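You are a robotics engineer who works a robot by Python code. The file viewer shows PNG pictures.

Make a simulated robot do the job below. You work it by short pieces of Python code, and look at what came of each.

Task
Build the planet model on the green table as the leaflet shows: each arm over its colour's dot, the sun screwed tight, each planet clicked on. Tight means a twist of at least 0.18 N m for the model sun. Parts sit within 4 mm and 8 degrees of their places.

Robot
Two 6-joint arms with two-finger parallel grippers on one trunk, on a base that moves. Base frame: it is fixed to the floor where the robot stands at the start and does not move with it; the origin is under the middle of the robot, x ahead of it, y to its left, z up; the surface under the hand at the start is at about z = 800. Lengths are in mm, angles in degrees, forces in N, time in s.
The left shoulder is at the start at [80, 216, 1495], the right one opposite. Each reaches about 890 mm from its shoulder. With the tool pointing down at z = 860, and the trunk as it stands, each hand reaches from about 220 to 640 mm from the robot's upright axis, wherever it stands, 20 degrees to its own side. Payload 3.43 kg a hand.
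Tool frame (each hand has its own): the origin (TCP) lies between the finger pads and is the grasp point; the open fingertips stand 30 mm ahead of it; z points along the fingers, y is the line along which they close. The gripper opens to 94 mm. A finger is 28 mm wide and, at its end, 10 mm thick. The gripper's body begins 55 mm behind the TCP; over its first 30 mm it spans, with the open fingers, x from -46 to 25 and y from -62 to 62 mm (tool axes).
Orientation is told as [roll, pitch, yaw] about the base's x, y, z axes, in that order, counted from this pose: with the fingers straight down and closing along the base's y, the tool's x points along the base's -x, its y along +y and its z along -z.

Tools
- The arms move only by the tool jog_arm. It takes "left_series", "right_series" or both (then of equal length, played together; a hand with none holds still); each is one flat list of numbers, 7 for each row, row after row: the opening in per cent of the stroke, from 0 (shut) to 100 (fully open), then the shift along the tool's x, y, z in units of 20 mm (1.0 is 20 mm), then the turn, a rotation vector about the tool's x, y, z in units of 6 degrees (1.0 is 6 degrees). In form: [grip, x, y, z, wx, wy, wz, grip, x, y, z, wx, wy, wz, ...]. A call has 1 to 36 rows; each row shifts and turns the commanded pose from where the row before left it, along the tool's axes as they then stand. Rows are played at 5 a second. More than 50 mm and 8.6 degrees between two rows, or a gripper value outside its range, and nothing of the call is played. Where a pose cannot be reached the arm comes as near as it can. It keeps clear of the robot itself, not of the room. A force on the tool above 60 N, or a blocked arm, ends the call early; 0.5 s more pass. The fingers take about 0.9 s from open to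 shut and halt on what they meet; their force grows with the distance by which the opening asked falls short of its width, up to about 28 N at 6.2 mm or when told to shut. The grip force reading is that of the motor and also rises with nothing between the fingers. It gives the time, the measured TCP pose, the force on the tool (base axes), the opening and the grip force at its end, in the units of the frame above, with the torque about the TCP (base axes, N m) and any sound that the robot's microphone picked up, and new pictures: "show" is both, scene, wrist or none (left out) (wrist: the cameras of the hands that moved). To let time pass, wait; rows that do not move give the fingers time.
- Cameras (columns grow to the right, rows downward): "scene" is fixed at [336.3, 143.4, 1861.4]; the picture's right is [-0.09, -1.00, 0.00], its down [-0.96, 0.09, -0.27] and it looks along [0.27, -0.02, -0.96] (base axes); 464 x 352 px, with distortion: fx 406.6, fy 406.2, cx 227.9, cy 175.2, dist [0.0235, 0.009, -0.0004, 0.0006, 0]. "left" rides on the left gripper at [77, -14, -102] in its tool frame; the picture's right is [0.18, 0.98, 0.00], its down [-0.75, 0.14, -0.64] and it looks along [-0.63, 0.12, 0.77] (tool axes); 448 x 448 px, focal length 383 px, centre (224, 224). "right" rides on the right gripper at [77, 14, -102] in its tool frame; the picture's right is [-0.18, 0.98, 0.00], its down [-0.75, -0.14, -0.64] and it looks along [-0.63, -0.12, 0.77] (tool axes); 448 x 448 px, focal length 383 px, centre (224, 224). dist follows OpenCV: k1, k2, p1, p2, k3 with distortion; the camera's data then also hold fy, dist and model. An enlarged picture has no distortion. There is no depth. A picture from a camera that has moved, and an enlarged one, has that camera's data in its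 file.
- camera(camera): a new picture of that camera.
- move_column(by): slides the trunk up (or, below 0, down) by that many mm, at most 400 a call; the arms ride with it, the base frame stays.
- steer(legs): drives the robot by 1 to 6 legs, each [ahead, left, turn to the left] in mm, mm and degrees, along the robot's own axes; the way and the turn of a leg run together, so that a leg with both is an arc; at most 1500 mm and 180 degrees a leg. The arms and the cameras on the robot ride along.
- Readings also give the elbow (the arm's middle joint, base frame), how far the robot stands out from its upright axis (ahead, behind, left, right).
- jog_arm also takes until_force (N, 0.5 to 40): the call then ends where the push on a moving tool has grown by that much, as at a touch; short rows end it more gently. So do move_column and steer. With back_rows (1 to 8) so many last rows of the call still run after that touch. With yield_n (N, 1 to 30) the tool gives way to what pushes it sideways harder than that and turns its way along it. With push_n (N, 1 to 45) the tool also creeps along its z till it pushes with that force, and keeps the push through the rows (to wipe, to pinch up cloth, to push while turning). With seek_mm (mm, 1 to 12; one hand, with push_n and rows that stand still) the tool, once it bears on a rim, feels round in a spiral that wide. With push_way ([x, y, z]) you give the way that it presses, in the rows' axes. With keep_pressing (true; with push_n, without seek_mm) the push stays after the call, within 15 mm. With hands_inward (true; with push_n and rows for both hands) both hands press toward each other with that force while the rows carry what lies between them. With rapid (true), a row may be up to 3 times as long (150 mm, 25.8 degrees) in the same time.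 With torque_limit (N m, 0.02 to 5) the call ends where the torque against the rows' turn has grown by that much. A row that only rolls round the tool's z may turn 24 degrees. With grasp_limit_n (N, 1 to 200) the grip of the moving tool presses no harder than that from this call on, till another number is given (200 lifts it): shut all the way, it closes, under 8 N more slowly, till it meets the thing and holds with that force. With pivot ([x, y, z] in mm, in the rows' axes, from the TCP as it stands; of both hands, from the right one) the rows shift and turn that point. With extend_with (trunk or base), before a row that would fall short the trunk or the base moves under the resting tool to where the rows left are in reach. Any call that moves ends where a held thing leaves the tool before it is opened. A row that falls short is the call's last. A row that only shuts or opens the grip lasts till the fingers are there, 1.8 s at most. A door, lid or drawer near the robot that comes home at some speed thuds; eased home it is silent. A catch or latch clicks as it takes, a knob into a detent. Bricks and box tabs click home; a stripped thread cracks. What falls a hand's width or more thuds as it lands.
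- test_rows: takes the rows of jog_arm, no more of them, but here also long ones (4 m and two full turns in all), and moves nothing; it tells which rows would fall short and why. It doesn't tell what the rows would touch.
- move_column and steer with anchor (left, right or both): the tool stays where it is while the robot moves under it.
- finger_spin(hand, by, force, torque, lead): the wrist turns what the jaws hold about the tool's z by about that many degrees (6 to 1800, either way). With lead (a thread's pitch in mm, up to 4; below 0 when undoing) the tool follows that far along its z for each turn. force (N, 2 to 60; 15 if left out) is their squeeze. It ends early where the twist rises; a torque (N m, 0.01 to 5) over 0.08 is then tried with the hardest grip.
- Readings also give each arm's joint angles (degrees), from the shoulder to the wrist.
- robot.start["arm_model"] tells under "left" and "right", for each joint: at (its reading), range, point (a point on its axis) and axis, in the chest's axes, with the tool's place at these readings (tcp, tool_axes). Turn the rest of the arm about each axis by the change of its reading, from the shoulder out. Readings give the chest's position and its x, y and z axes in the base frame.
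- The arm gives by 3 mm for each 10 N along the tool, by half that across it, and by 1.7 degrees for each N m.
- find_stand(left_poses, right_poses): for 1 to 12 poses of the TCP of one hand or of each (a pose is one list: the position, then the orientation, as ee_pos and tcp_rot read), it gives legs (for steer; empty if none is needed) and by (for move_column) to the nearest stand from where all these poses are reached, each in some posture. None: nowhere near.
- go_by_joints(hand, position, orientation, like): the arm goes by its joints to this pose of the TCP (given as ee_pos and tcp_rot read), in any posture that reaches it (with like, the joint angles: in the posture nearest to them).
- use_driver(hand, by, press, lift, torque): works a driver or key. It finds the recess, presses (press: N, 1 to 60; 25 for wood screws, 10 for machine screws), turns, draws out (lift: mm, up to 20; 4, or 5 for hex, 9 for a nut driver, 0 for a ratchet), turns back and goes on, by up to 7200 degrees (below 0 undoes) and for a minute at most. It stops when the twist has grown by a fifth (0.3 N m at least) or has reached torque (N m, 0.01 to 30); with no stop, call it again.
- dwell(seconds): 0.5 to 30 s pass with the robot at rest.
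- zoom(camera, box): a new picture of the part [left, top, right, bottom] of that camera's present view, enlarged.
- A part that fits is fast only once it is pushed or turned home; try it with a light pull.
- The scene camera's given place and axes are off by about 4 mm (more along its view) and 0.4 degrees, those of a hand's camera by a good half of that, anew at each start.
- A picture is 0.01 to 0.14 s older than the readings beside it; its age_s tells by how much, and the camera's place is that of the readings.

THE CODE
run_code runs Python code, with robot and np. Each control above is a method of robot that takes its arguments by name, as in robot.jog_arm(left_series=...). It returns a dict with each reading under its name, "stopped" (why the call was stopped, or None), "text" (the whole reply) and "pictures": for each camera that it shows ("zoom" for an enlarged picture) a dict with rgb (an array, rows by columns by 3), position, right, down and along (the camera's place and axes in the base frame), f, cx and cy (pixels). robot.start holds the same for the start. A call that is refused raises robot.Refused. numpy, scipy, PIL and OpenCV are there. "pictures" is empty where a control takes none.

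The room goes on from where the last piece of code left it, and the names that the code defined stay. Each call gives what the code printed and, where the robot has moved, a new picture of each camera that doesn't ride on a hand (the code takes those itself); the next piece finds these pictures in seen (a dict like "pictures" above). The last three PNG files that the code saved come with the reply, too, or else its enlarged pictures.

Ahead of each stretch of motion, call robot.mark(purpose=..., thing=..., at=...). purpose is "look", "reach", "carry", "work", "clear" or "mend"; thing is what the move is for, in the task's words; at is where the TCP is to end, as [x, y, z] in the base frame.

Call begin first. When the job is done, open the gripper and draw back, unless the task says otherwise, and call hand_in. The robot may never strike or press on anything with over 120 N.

Request:
begin()

```text
The code runs in /workdir/runs/start0.
t: 0.0
left_ee_pos: [478.2, 239.1, 1030.3]
left_tcp_rot: [-0.1, -0.1, 0.0]
left_force: [-0.6, 0.1, -0.2]
left_torque: [-0.01, 0.01, 0.01]
left_gripper_width: 93.8
left_finger_force: 0.0
left_joint angles: [3.3, 8.9, 0.0, 104.6, 0.0, -113.4, -3.4]
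left_elbow: [172.2, 223.0, 1143.2]
right_ee_pos: [620.4, -222.1, 1099.3]
right_tcp_rot: [-0.1, 0.1, -0.1]
right_force: [-0.5, 0.0, -0.3]
right_torque: [0.01, 0.03, 0.05]
right_gripper_width: 93.9
right_finger_force: 0.1
right_joint angles: [0.7, 34.1, 0.0, 78.8, 0.0, -112.9, -0.7]
right_elbow: [312.9, -218.9, 1211.6]
trunk travel left (down, up): [-826.0, 14.0]
robot x, y, heading: [1.9, -1.6, -0.2]
stands out: [667.0, 332.0, 305.0, 304.0]
chest position: [-0.1, 0.4, 1495.0]
chest axes: [[1.0, 0.0, -0.0003], [0.0, 1.0, 0.0], [0.0003, 0.0, 1.0]]
at 0 s; pictures: scene
```

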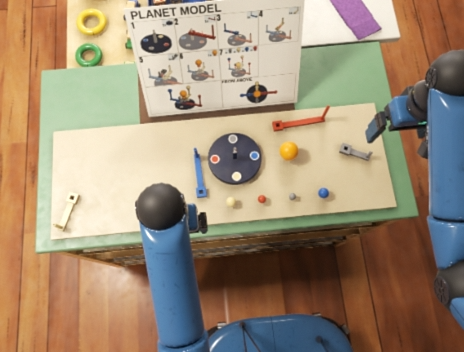

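```python
from PIL import Image
print(robot.start.keys())
print(robot.start['text'])
print(robot.start['arm_model'])
def save(p,name,scale=1):
    im=Image.fromarray(p['rgb'] if isinstance(p,dict) else p)
    if scale!=1: im=im.resize((int(im.width*scale),int(im.height*scale)),Image.LANCZOS)
    im.save(name)
def zoom(cam,box,name,scale=1):
    r=robot.zoom(camera=cam,box=box)
    p=r['pictures']['zoom']
    save(p,name,scale)
    return p
z1=zoom('scene',[120,0,310,125],'z1.png',2)
print({k:(v if k!='rgb' else v.shape) for k,v in z1.items()})
z2=zoom('scene',[125,10,225,90],'z2.png',2)
z3=zoom('scene',[210,0,310,80],'z3.png',2)
```

```text
dict_keys(['stopped', 'text', 't', 'left_ee_pos', 'left_tcp_rot', 'left_force', 'left_torque', 'left_gripper_width', 'left_finger_force', 'left_joint angles', 'left_elbow', 'right_ee_pos', 'right_tcp_rot', 'right_force', 'right_torque', 'right_gripper_width', 'right_finger_force', 'right_joint angles', 'right_elbow', 'trunk travel left (down, up)', 'robot x, y, heading', 'stands out', 'chest position', 'chest axes', 'pictures', 'arm_model'])
t: 0.0
left_ee_pos: [478.2, 239.1, 1030.3]
left_tcp_rot: [-0.1, -0.1, 0.0]
left_force: [-0.6, 0.1, -0.2]
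left_torque: [-0.01, 0.01, 0.01]
left_gripper_width: 93.8
left_finger_force: 0.0
left_joint angles: [3.3, 8.9, 0.0, 104.6, 0.0, -113.4, -3.4]
left_elbow: [172.2, 223.0, 1143.2]
right_ee_pos: [620.4, -222.1, 1099.3]
right_tcp_rot: [-0.1, 0.1, -0.1]
right_force: [-0.5, 0.0, -0.3]
right_torque: [0.01, 0.03, 0.05]
right_gripper_width: 93.9
right_finger_force: 0.1
right_joint angles: [0.7, 34.1, 0.0, 78.8, 0.0, -112.9, -0.7]
right_elbow: [312.9, -218.9, 1211.6]
trunk travel left (down, up): [-826.0, 14.0]
robot x, y, heading: [1.9, -1.6, -0.2]
stands out: [667.0, 332.0, 305.0, 304.0]
chest position: [-0.1, 0.4, 1495.0]
chest axes: [[1.0, 0.0, -0.0003], [0.0, 1.0, 0.0], [0.0003, 0.0, 1.0]]
{'left': {'at': [3.33, 8.86, 0.0, 104.58, -0.03, -113.43, -3.38], 'range': [[-107.0, 107.0], [-66.0, 124.0], [0.0, 0.0], [2.0, 147.0], [-164.0, 164.0], [-115.0, 115.0], [-172.0, 172.0]], 'point': [[79.6, 215.6, 102.1], [79.6, 215.6, 0.2], [96.4, 216.6, -107.2], [171.9, 221.0, -352.2], [279.7, 227.3, -345.6], [477.5, 238.7, -259.7], [477.5, 238.8, -329.7]], 'axis': [[-0.0003, 0.0, 1.0], [0.058, -0.9983, 0.0], [0.0, 0.0, 0.0], [0.058, -0.9983, 0.0], [-0.9158, -0.0532, -0.3981], [0.0582, -0.9983, -0.0004], [-0.0004, -0.0004, 1.0]], 'slides': [False, False, False, False, False, False, False], 'tcp': [477.6, 238.8, -464.7], 'tool_axes': [[-1.0, 0.0008, -0.0004], [0.0008, 1.0, 0.0004], [0.0004, 0.0004, -1.0]]}, 'right': {'at': [0.7, 34.06, 0.0, 78.84, 0.0, -112.9, -0.7], 'range': [[-107.0, 107.0], [-66.0, 124.0], [0.0, 0.0], [2.0, 147.0], [-164.0, 164.0], [-115.0, 115.0], [-172.0, 172.0]], 'point': [[79.6, -215.6, 102.1], [79.6, -215.6, 0.2], [140.5, -216.4, -89.8], [313.3, -218.5, -279.2], [421.3, -219.8, -273.8], [620.2, -222.2, -189.7], [620.2, -222.2, -259.7]], 'axis': [[0.0003, 0.0, -1.0], [-0.0122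, -0.9999, 0.0], [0.0, 0.0, 0.0], [-0.0122, -0.9999, 0.0], [0.921, -0.0112, 0.3894], [-0.0122, -0.9999, 0.0], [0.0004, 0.0, -1.0]], 'slides': [False, False, False, False, False, False, False], 'tcp': [620.3, -222.2, -394.7], 'tool_axes': [[-1.0, 0.0, -0.0004], [0.0, 1.0, 0.0], [0.0004, 0.0, -1.0]]}}
{'position': array([ 336.3,  143.4, 1861.4]), 'right': array([-0.0911, -0.9958,  0.    ]), 'down': array([-0.9582,  0.0876, -0.2724]), 'along': array([ 0.2713, -0.0248, -0.9622]), 'f': 994.5, 'cx': 263.4, 'cy': 438.4, 'age_s': 0.086, 'rgb': (354, 464, 3)}
at 0 s; pictures: z1.png, z2.png, z3.png
```

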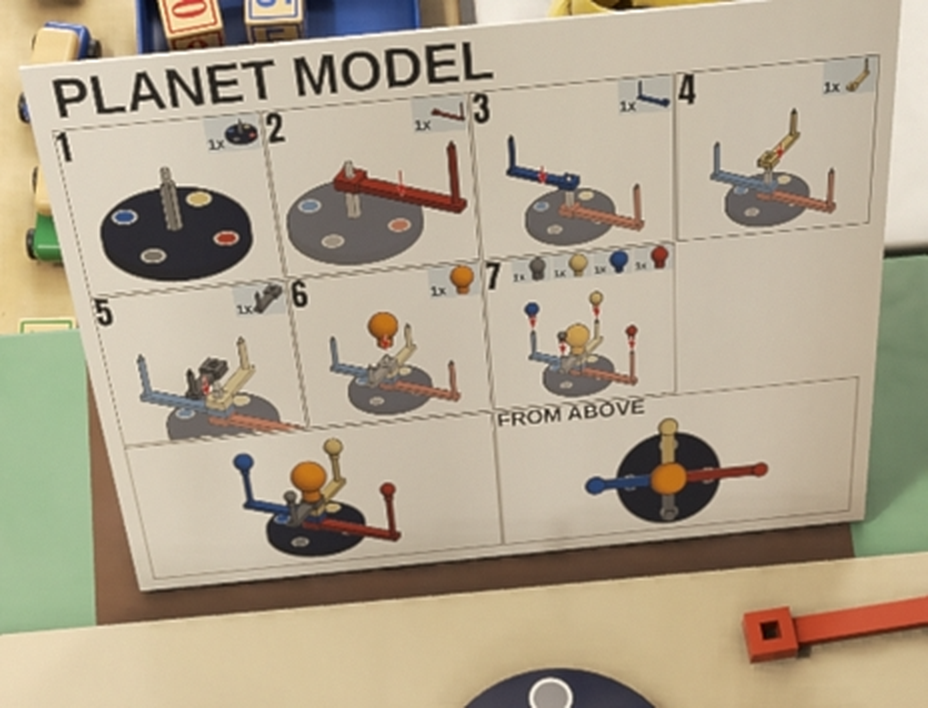

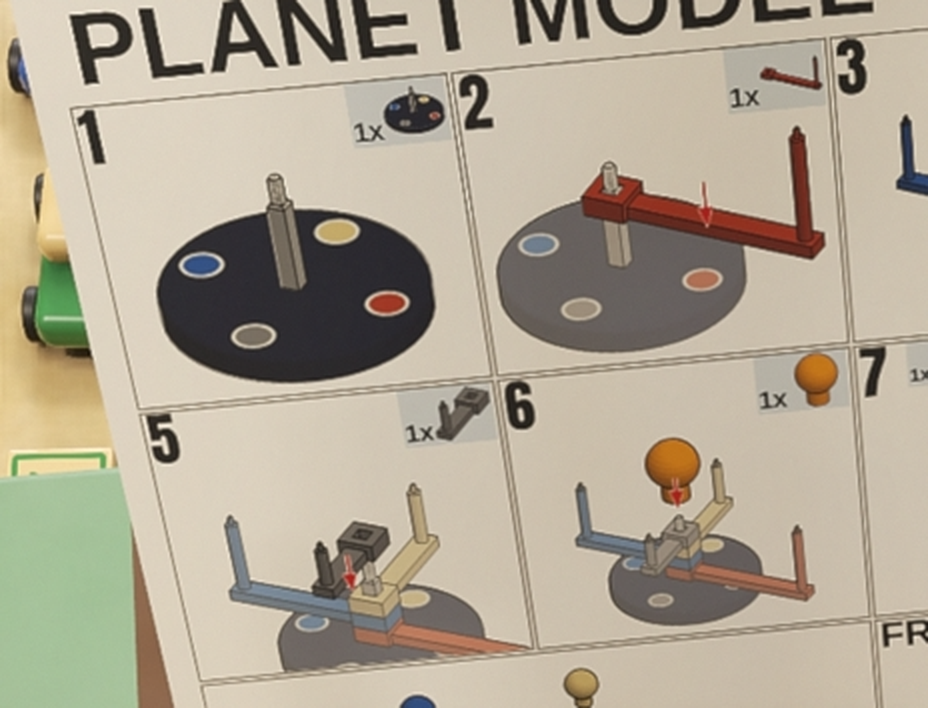

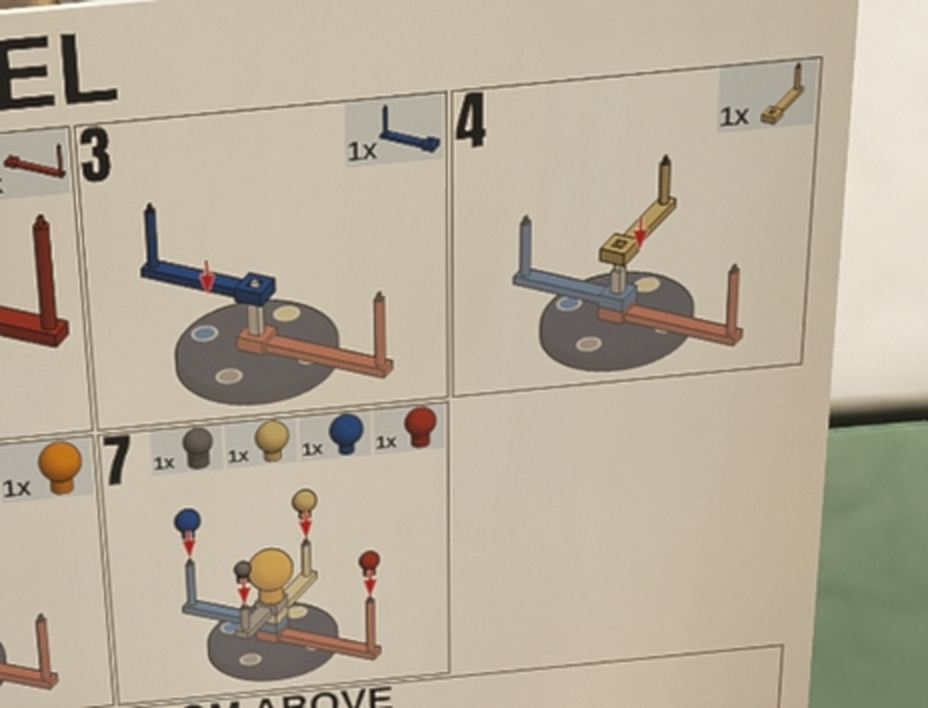

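```python
z1=zoom('scene',[160,70,290,120],'z1.png',2)
z2=zoom('scene',[185,120,285,215],'z2.png',2)
z3=zoom('scene',[260,95,385,210],'z3.png',2)
```

```text
at 0 s; pictures: z1.png, z2.png, z3.png
```

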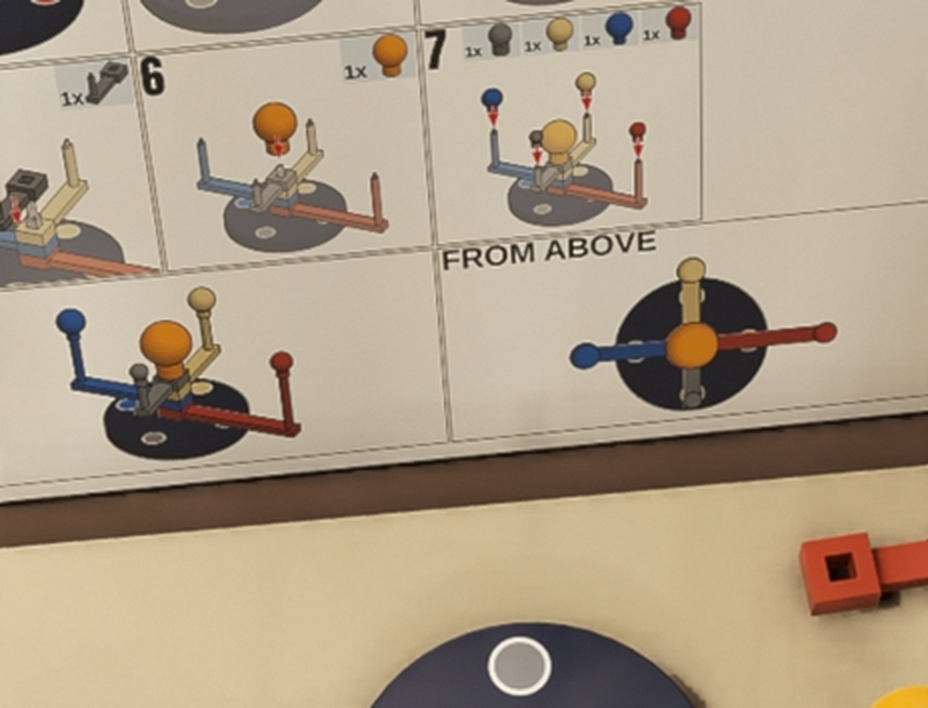

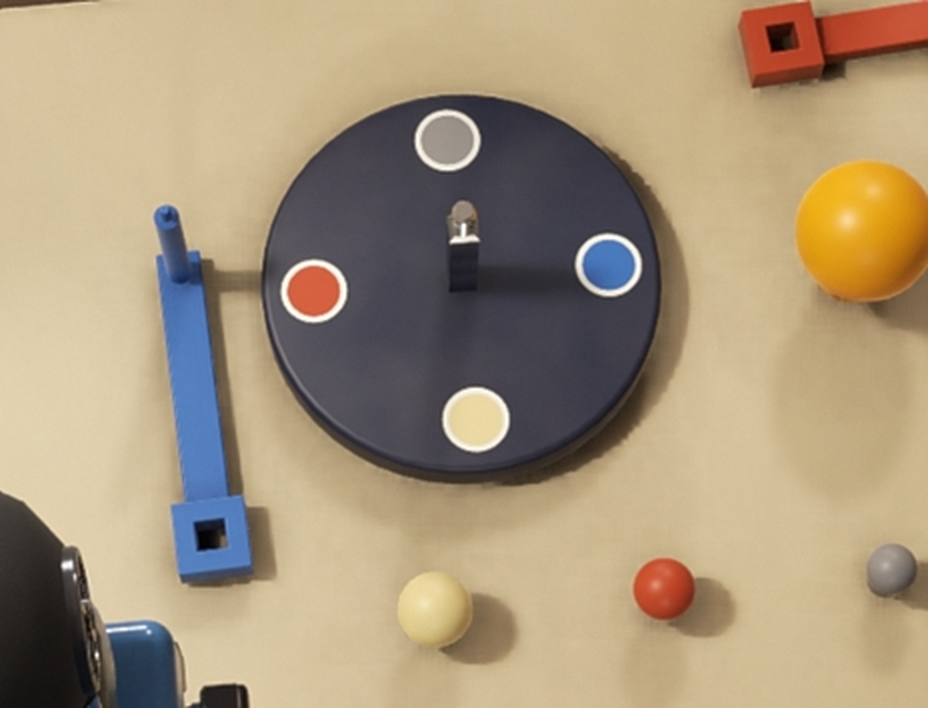

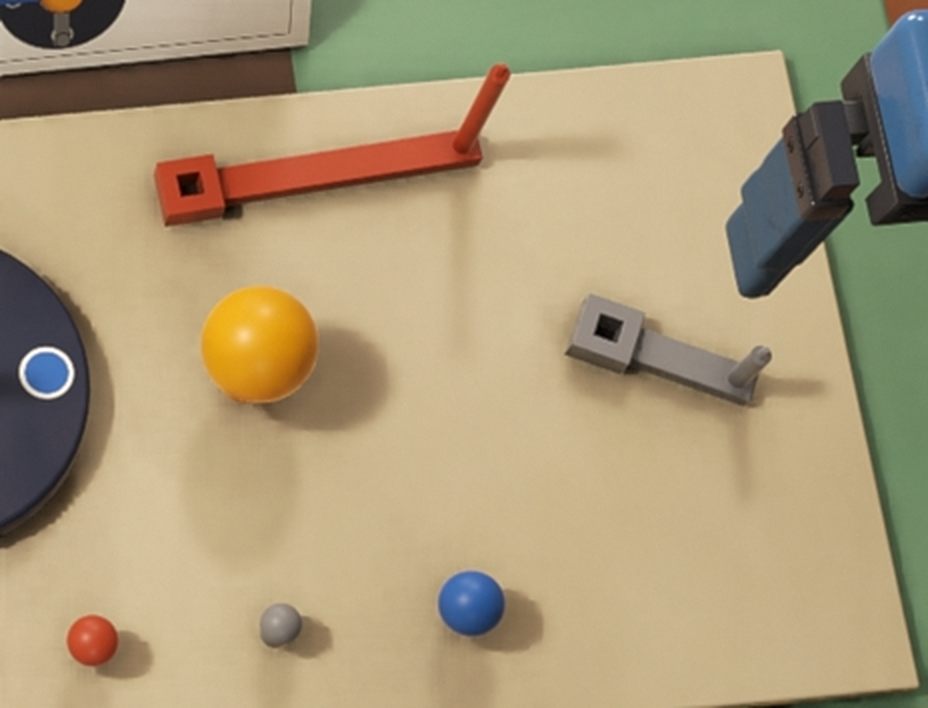

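```python
def cam(c,name=None,scale=2):
    p=robot.camera(camera=c)['pictures'][c]
    if name: save(p,name,scale)
    return p
L0=cam('left','l.png'); R0=cam('right','r.png')
z4=zoom('scene',[35,180,105,240],'z4.png',2)
for p in (L0,R0): print({k:(v if k!='rgb' else v.shape) for k,v in p.items()})
```

```text
{'position': array([ 400.5,  224.9, 1131.3]), 'right': array([-0.1825,  0.9831,  0.0016]), 'down': array([0.7535, 0.1389, 0.6427]), 'along': array([ 0.6317,  0.1185, -0.7661]), 'f': 383.3, 'cx': 224.0, 'cy': 224.0, 'age_s': 0.042, 'rgb': (448, 448, 3)}
{'position': array([ 544. , -206.5, 1201.7]), 'right': array([1.838e-01, 9.830e-01, 6.000e-04]), 'down': array([ 0.7547, -0.1415,  0.6406]), 'along': array([ 0.6298, -0.1172, -0.7679]), 'f': 383.3, 'cx': 224.0, 'cy': 224.0, 'age_s': 0.053, 'rgb': (448, 448, 3)}
at 0 s; pictures: l.png, r.png, z4.png
```

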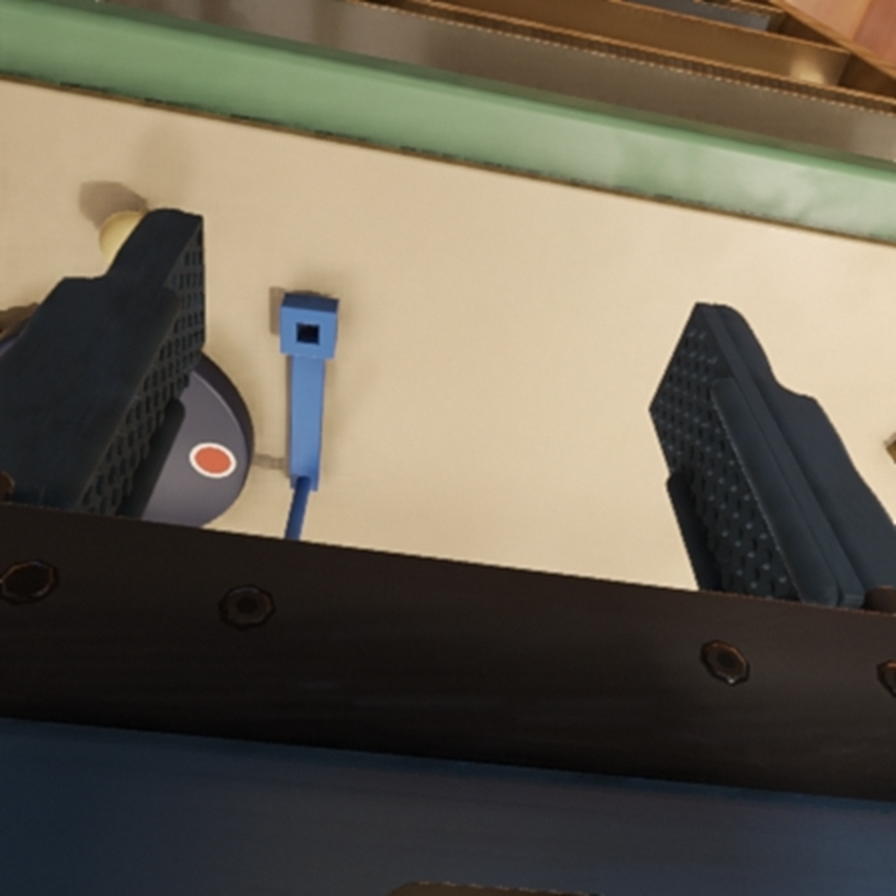

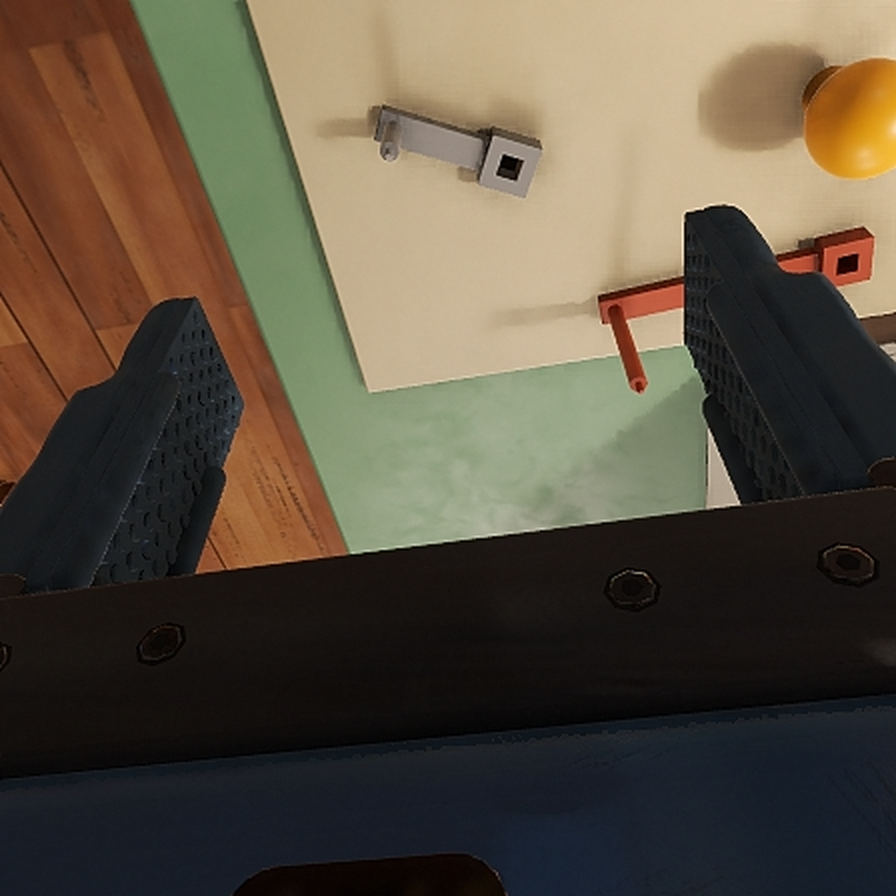

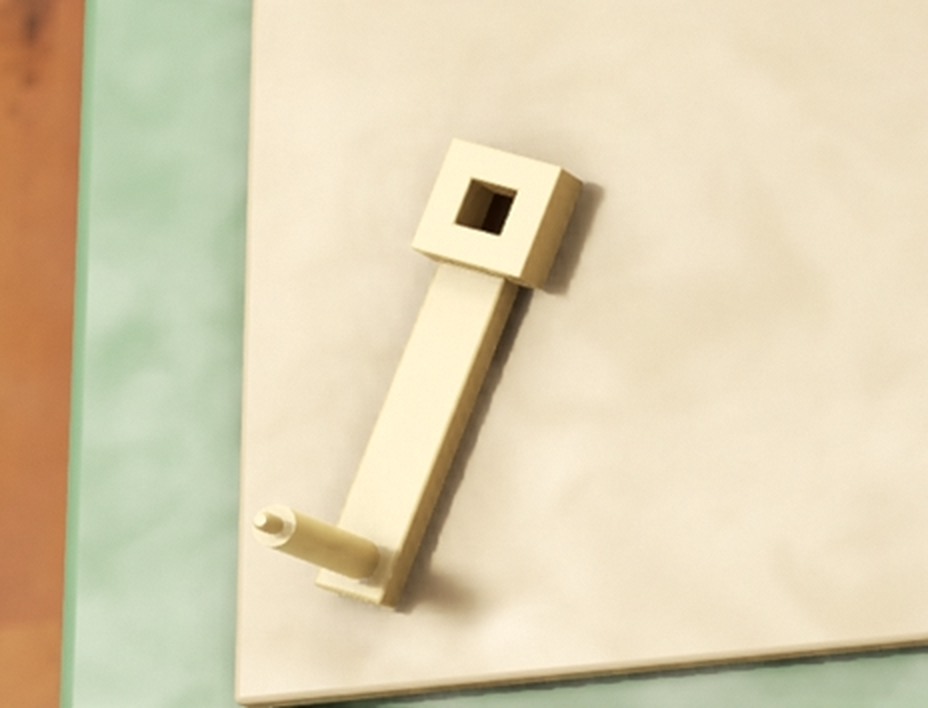

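```python
import cv2
from scipy.spatial.transform import Rotation as Rot
from scipy.optimize import least_squares
np.set_printoptions(precision=2,suppress=True)
def ray(p,u,v):
    d=np.array(p['along'])+np.array(p['right'])*(u-p['cx'])/p['f']+np.array(p['down'])*(v-p['cy'])/p['f']
    return np.array(p['position'],float),d/np.linalg.norm(d)
def onz(p,u,v,z,s=2):
    o,d=ray(p,u/s,v/s); return o+d*(z-o[2])/d[2]
def proj(p,X,s=2):
    X=np.asarray(X,float)-np.array(p['position'])
    a=X@np.array(p['along'])
    return np.stack([(p['cx']+p['f']*(X@np.array(p['right']))/a)*s,(p['cy']+p['f']*(X@np.array(p['down']))/a)*s],-1)
def tri(obs,s=2):
    A=np.zeros((3,3));b=np.zeros(3);rs=[]
    for p,u,v in obs:
        o,d=ray(p,u/s,v/s);M=np.eye(3)-np.outer(d,d);A+=M;b+=M@o;rs.append((o,M))
    X=np.linalg.solve(A,b)
    return X,[round(float(np.linalg.norm(M@(X-o))),2) for o,M in rs]
Scream=z4
Sbase=zoom('scene',[196,130,274,189],'a.png',2)
Sred=zoom('scene',[262,92,340,151],'b.png',2)
Sgrey=zoom('scene',[320,122,398,181],'c.png',2)
```

```text
at 0 s; pictures: a.png, b.png, c.png
```

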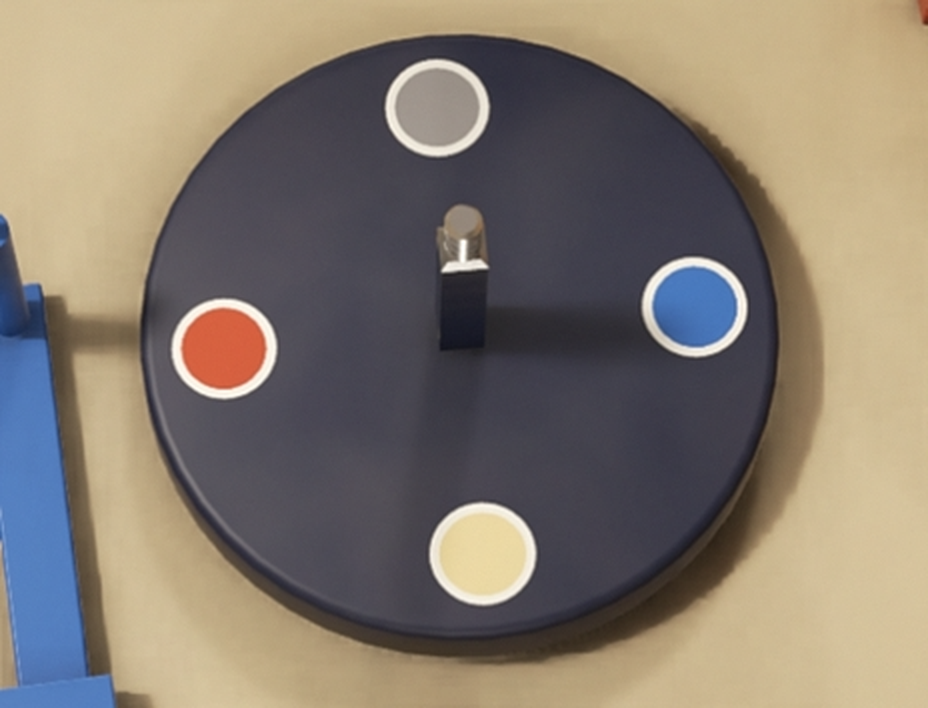

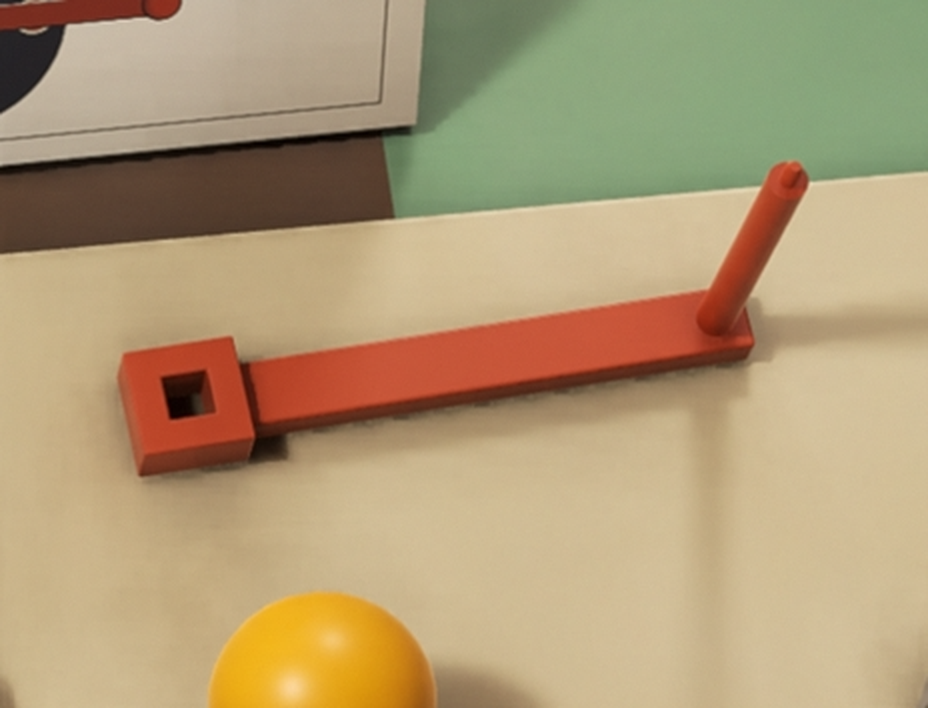

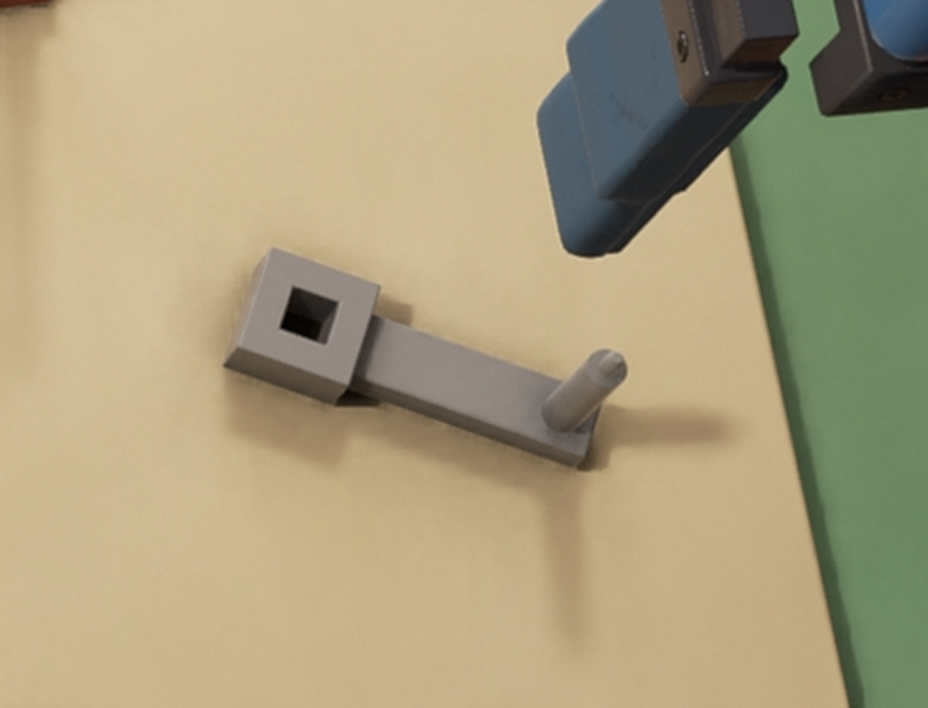

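```python
Rgrey=zoom('right',[180,25,280,125],'a.png',2)
Rred=zoom('right',[290,60,448,218],'b.png',2)
Lblue=zoom('left',[85,135,225,275],'c.png',2)
```

```text
at 0 s; pictures: a.png, b.png, c.png
```

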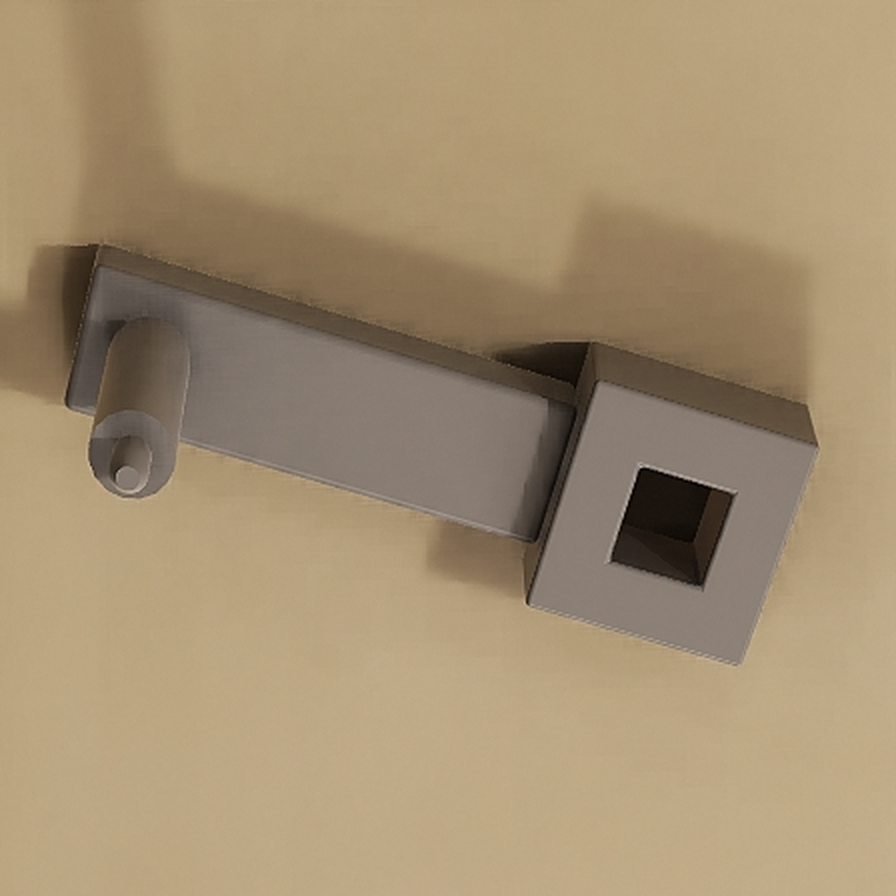

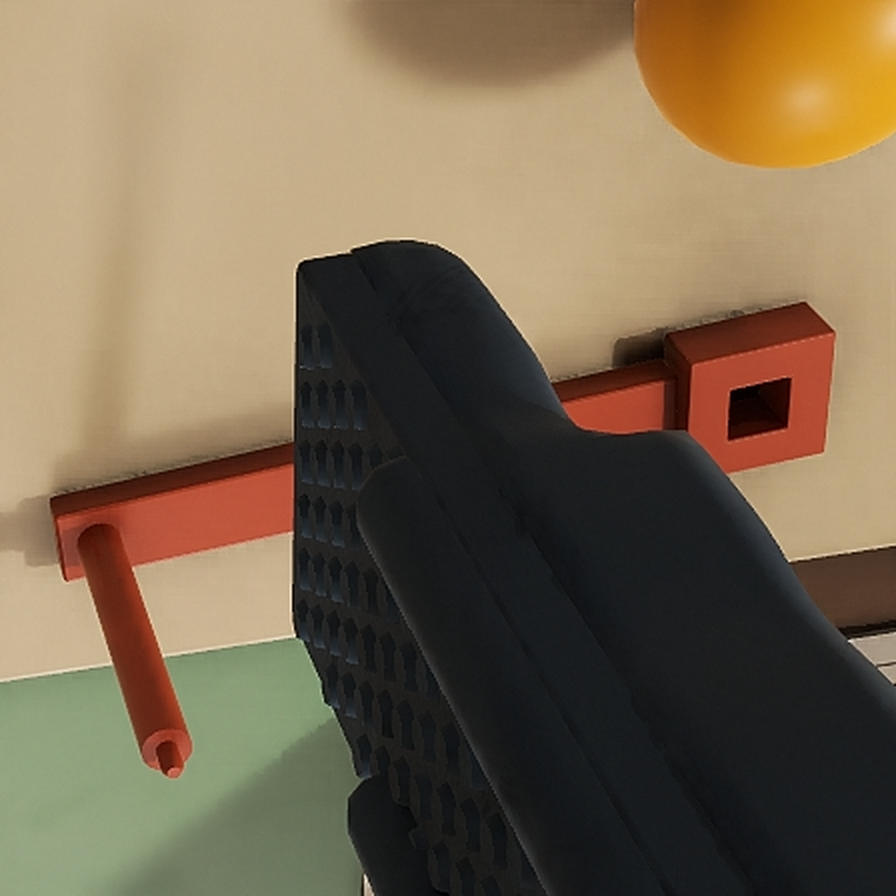

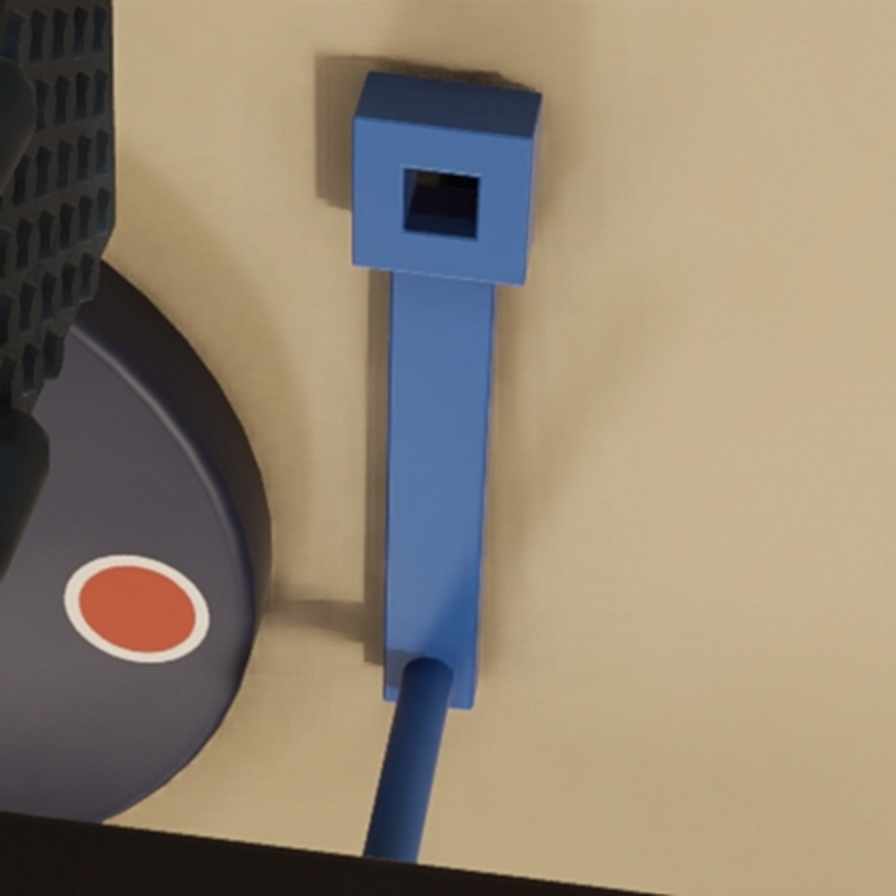

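```python
Sblue=zoom('scene',[165,143,243,202],'a.png',2)
Spl1=zoom('scene',[210,170,288,229],'b.png',2)
Spl2=zoom('scene',[265,137,353,204],'c.png',2)
```

```text
at 0 s; pictures: a.png, b.png, c.png
```

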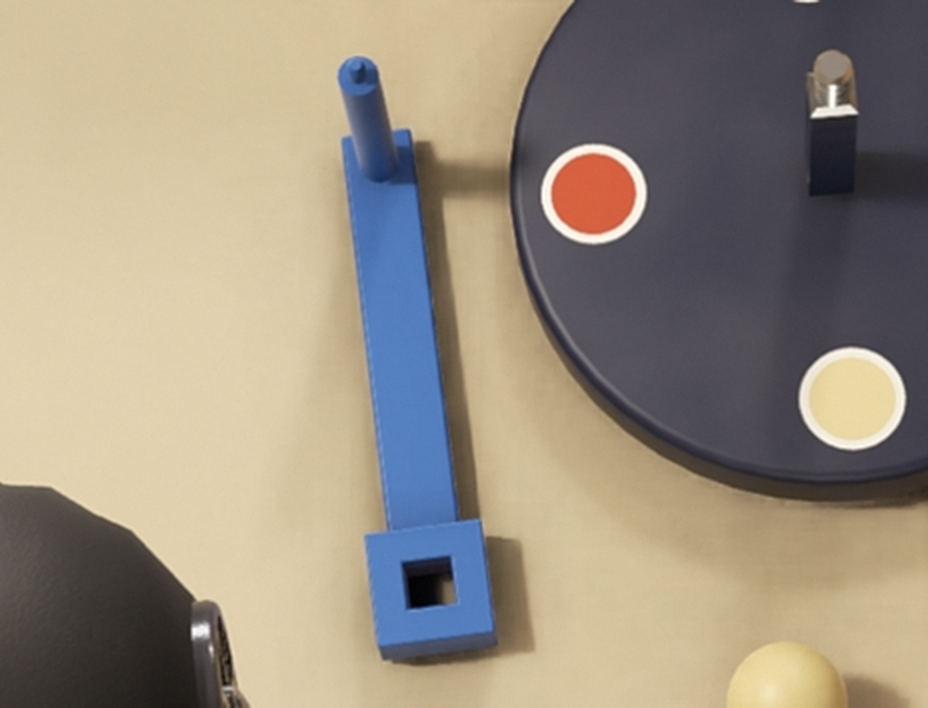

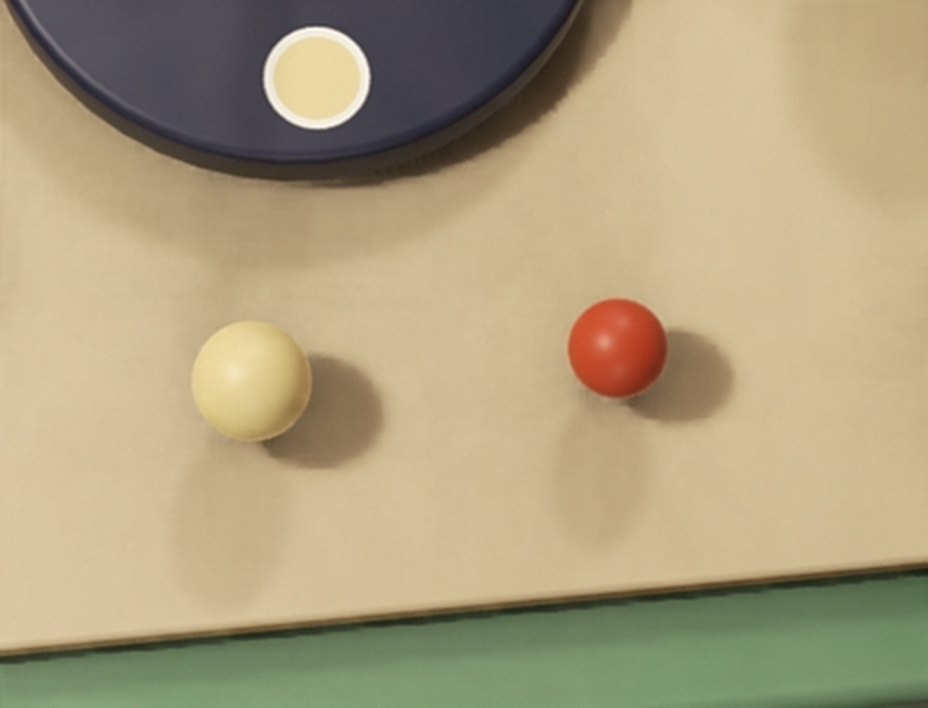

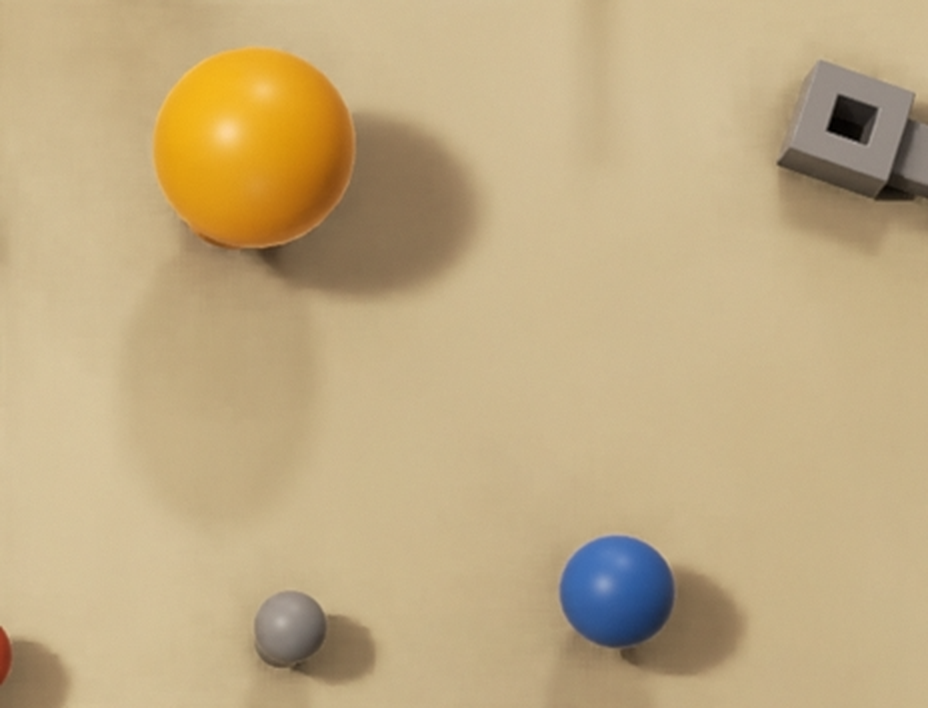

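```python
def T(name,*obs):
    X,e=tri(obs);print(name,X,e);return X
# grey hub top corners
g=[T('g1',(Sgrey,272,248),(Rgrey,740,665)),T('g2',(Sgrey,381,286),(Rgrey,528,603)),T('g3',(Sgrey,349,386),(Rgrey,596,380)),T('g4',(Sgrey,237,346),(Rgrey,819,447))]
print([np.linalg.norm(g[i]-g[i-1]) for i in range(4)])
T('g4bot',(Sgrey,224,366),(Rgrey,807,405))
T('g pin top',(Sgrey,618,358),(Rgrey,127,477))
T('g post top',(Sgrey,607,369),(Rgrey,132,454))
T('g bar end top',(Sgrey,584,456),(Rgrey,98,265))
r=[T('r1',(Sred,123,353),(Rred,823,452)),T('r2',(Sred,233,337),(Rred,690,480)),T('r3',(Sred,254,437),(Rred,690,363)),T('r4',(Sred,143,454),(Rred,835,333))]
print([np.linalg.norm(r[i]-r[i-1]) for i in range(4)])
T('r4bot',(Sred,139,476),(Rred,806,303))
T('r pin top',(Sred,794,168),(Rred,173,772))
T('r post top',(Sred,789,182),(Rred,167,748))
T('r bar end top',(Sred,754,343),(Rred,56,516))
b=[T('b1',(Sblue,366,535),(Lblue,524,285)),T('b2',(Sblue,480,519),(Lblue,353,264)),T('b3',(Sblue,494,629),(Lblue,355,117)),T('b4',(Sblue,378,645),(Lblue,533,138))]
print([np.linalg.norm(b[i]-b[i-1]) for i in range(4)])
T('b3bot',(Sblue,497,646),(Lblue,370,72))
T('red dot',(Sblue,594,194),(Lblue,137,608))
T('sun',(Spl2,254,148),(R0,866,118))
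```

```text
g1 [ 688.39 -195.77  843.44] [3.15, 3.15]
g2 [ 676.14 -216.88  847.21] [3.18, 3.18]
g3 [ 655.73 -206.93  843.13] [3.81, 3.81]
g4 [ 668.01 -185.14  839.72] [3.55, 3.55]
[np.float64(23.286672158270676), np.float64(24.695191813026636), np.float64(23.06721168197095), np.float64(25.248520050044853)]
g4bot [ 667.58 -185.28  827.61] [3.65, 3.65]
g pin top [ 642.9  -249.8   886.26] [3.38, 3.38]
g post top [ 643.11 -249.9   879.02] [3.55, 3.55]
g bar end top [ 634.64 -253.94  845.73] [4.19, 4.19]
r1 [772.3  -19.42 828.84] [3.23, 3.23]
r2 [772.37 -44.53 831.7 ] [2.9, 2.9]
r3 [748.77 -46.55 829.32] [3.21, 3.21]
r4 [747.75 -20.98 828.26] [3.56, 3.56]
[np.float64(24.60510996003502), np.float64(25.279594636024505), np.float64(23.80257730167291), np.float64(25.615057935679076)]
r4bot [747.25 -21.28 816.16] [3.61, 3.61]
r pin top [ 766.5  -155.28  908.04] [1.38, 1.38]
r post top [ 765.65 -155.27  902.58] [1.23, 1.23]
r bar end top [ 758.36 -162.72  833.09] [1.91, 1.91]
b1 [600.48 206.32 835.47] [3.21, 3.21]
b2 [603.18 181.5  832.03] [3.49, 3.49]
b3 [578.47 180.54 832.38] [3.82, 3.82]
b4 [575.66 205.43 836.26] [3.28, 3.28]
[np.float64(24.849098564413342), np.float64(25.205896365745648), np.float64(24.73379244651611), np.float64(25.34098675487868)]
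b3bot [577.2  180.68 821.67] [4.0, 4.0]
red dot [675.67 150.29 831.89] [3.39, 3.39]
sun [674.34 -47.93 856.27] [3.55, 3.55]
at 0 s; pictures: none, as the robot has not moved
```

```python
R_DOWN=np.diag([-1.,1,-1])
def rpy2R(rpy): return Rot.from_euler('xyz',rpy,degrees=True).as_matrix()@R_DOWN
def R2rpy(R): return Rot.from_matrix(R@R_DOWN.T).as_euler('xyz',degrees=True)
st=robot.start
for h,p in (('left',L0),('right',R0)):
    P=np.array(st[h+'_ee_pos']);R=rpy2R(st[h+'_tcp_rot'])
    print(h,R.T@(p['position']-P),np.round(R.T@p['right'],4).tolist(),np.round(R.T@p['down'],4).tolist(),np.round(R.T@p['along'],4).tolist())
    for q in ([14,47,30],[-14,47,30],[14,-47,30],[-14,-47,30]):
        print(q,proj(p,P+R@np.array(q)))
S0=robot.camera(camera='scene'); print(S0['text']); print(S0.keys()); S0=S0['pictures']['scene']
print({k:(v if k!='rgb' else v.shape) for k,v in S0.items()})
for n,u,v,z in [('edgeL',36,252,812),('edgeR',418,216,812),('leafL',148,117,815),('leafR',297,103,815),('robotfront',275,314,300),('robotfront',275,314,200),('cream hub',74,198,828)]:
    print(n,onz(S0,u,v,z,1))
for z in (950,1000,1050,1100): print(z,onz(S0,124,12,z,1))
Sf=zoom('scene',[30,190,430,352],'a.png',2)
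Lf=zoom('left',[40,90,160,210],'b.png',2)
Lf2=zoom('left',[290,130,410,250],'c.png',2)
```

```text
left [  77.52  -14.38 -101.11] [0.1825, 0.9831, -0.0036] [-0.7546, 0.1378, -0.6416] [-0.6304, 0.1198, 0.767]
[14, 47, 30] [698.09 304.32]
[-14, 47, 30] [647.78 417.44]
[14, -47, 30] [200.45 219.85]
[-14, -47, 30] [203.38 350.88]
right [  76.61   15.29 -102.29] [-0.1821, 0.9833, -0.0026] [-0.7538, -0.1413, -0.6417] [-0.6313, -0.1148, 0.767]
[14, 47, 30] [683.71 212.61]
[-14, 47, 30] [682.05 343.82]
[14, -47, 30] [188.24 298.48]
[-14, -47, 30] [239.5 412. ]
taken
dict_keys(['stopped', 'text', 'taken', 'pictures'])
{'position': array([ 336.3,  143.4, 1861.4]), 'right': array([-0.09, -1.  ,  0.  ]), 'down': array([-0.96,  0.09, -0.27]), 'along': array([ 0.27, -0.02, -0.96]), 'f': 406.6, 'cx': 227.9, 'cy': 175.2, 'fy': 406.2, 'dist': array([ 0.02,  0.01, -0.  ,  0.  ,  0.  ]), 'model': 'radial', 'age_s': 0.086, 'rgb': (352, 464, 3)}
edgeL [474.31 621.41 812.  ]
edgeR [ 476.88 -367.32  812.  ]
leafL [819.55 322.87 815.  ]
leafR [824.06 -96.59 815.  ]
robotfront [238.12 -19.74 300.  ]
robotfront [231.83 -30.19 200.  ]
cream hub [602.77 520.85 828.  ]
950 [1062.09  351.25  950.  ]
1000 [1022.28  339.85 1000.  ]
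1050 [ 982.46  328.44 1050.  ]
1100 [ 942.64  317.04 1100.  ]
at 0 s; pictures: a.png, b.png, c.png
```

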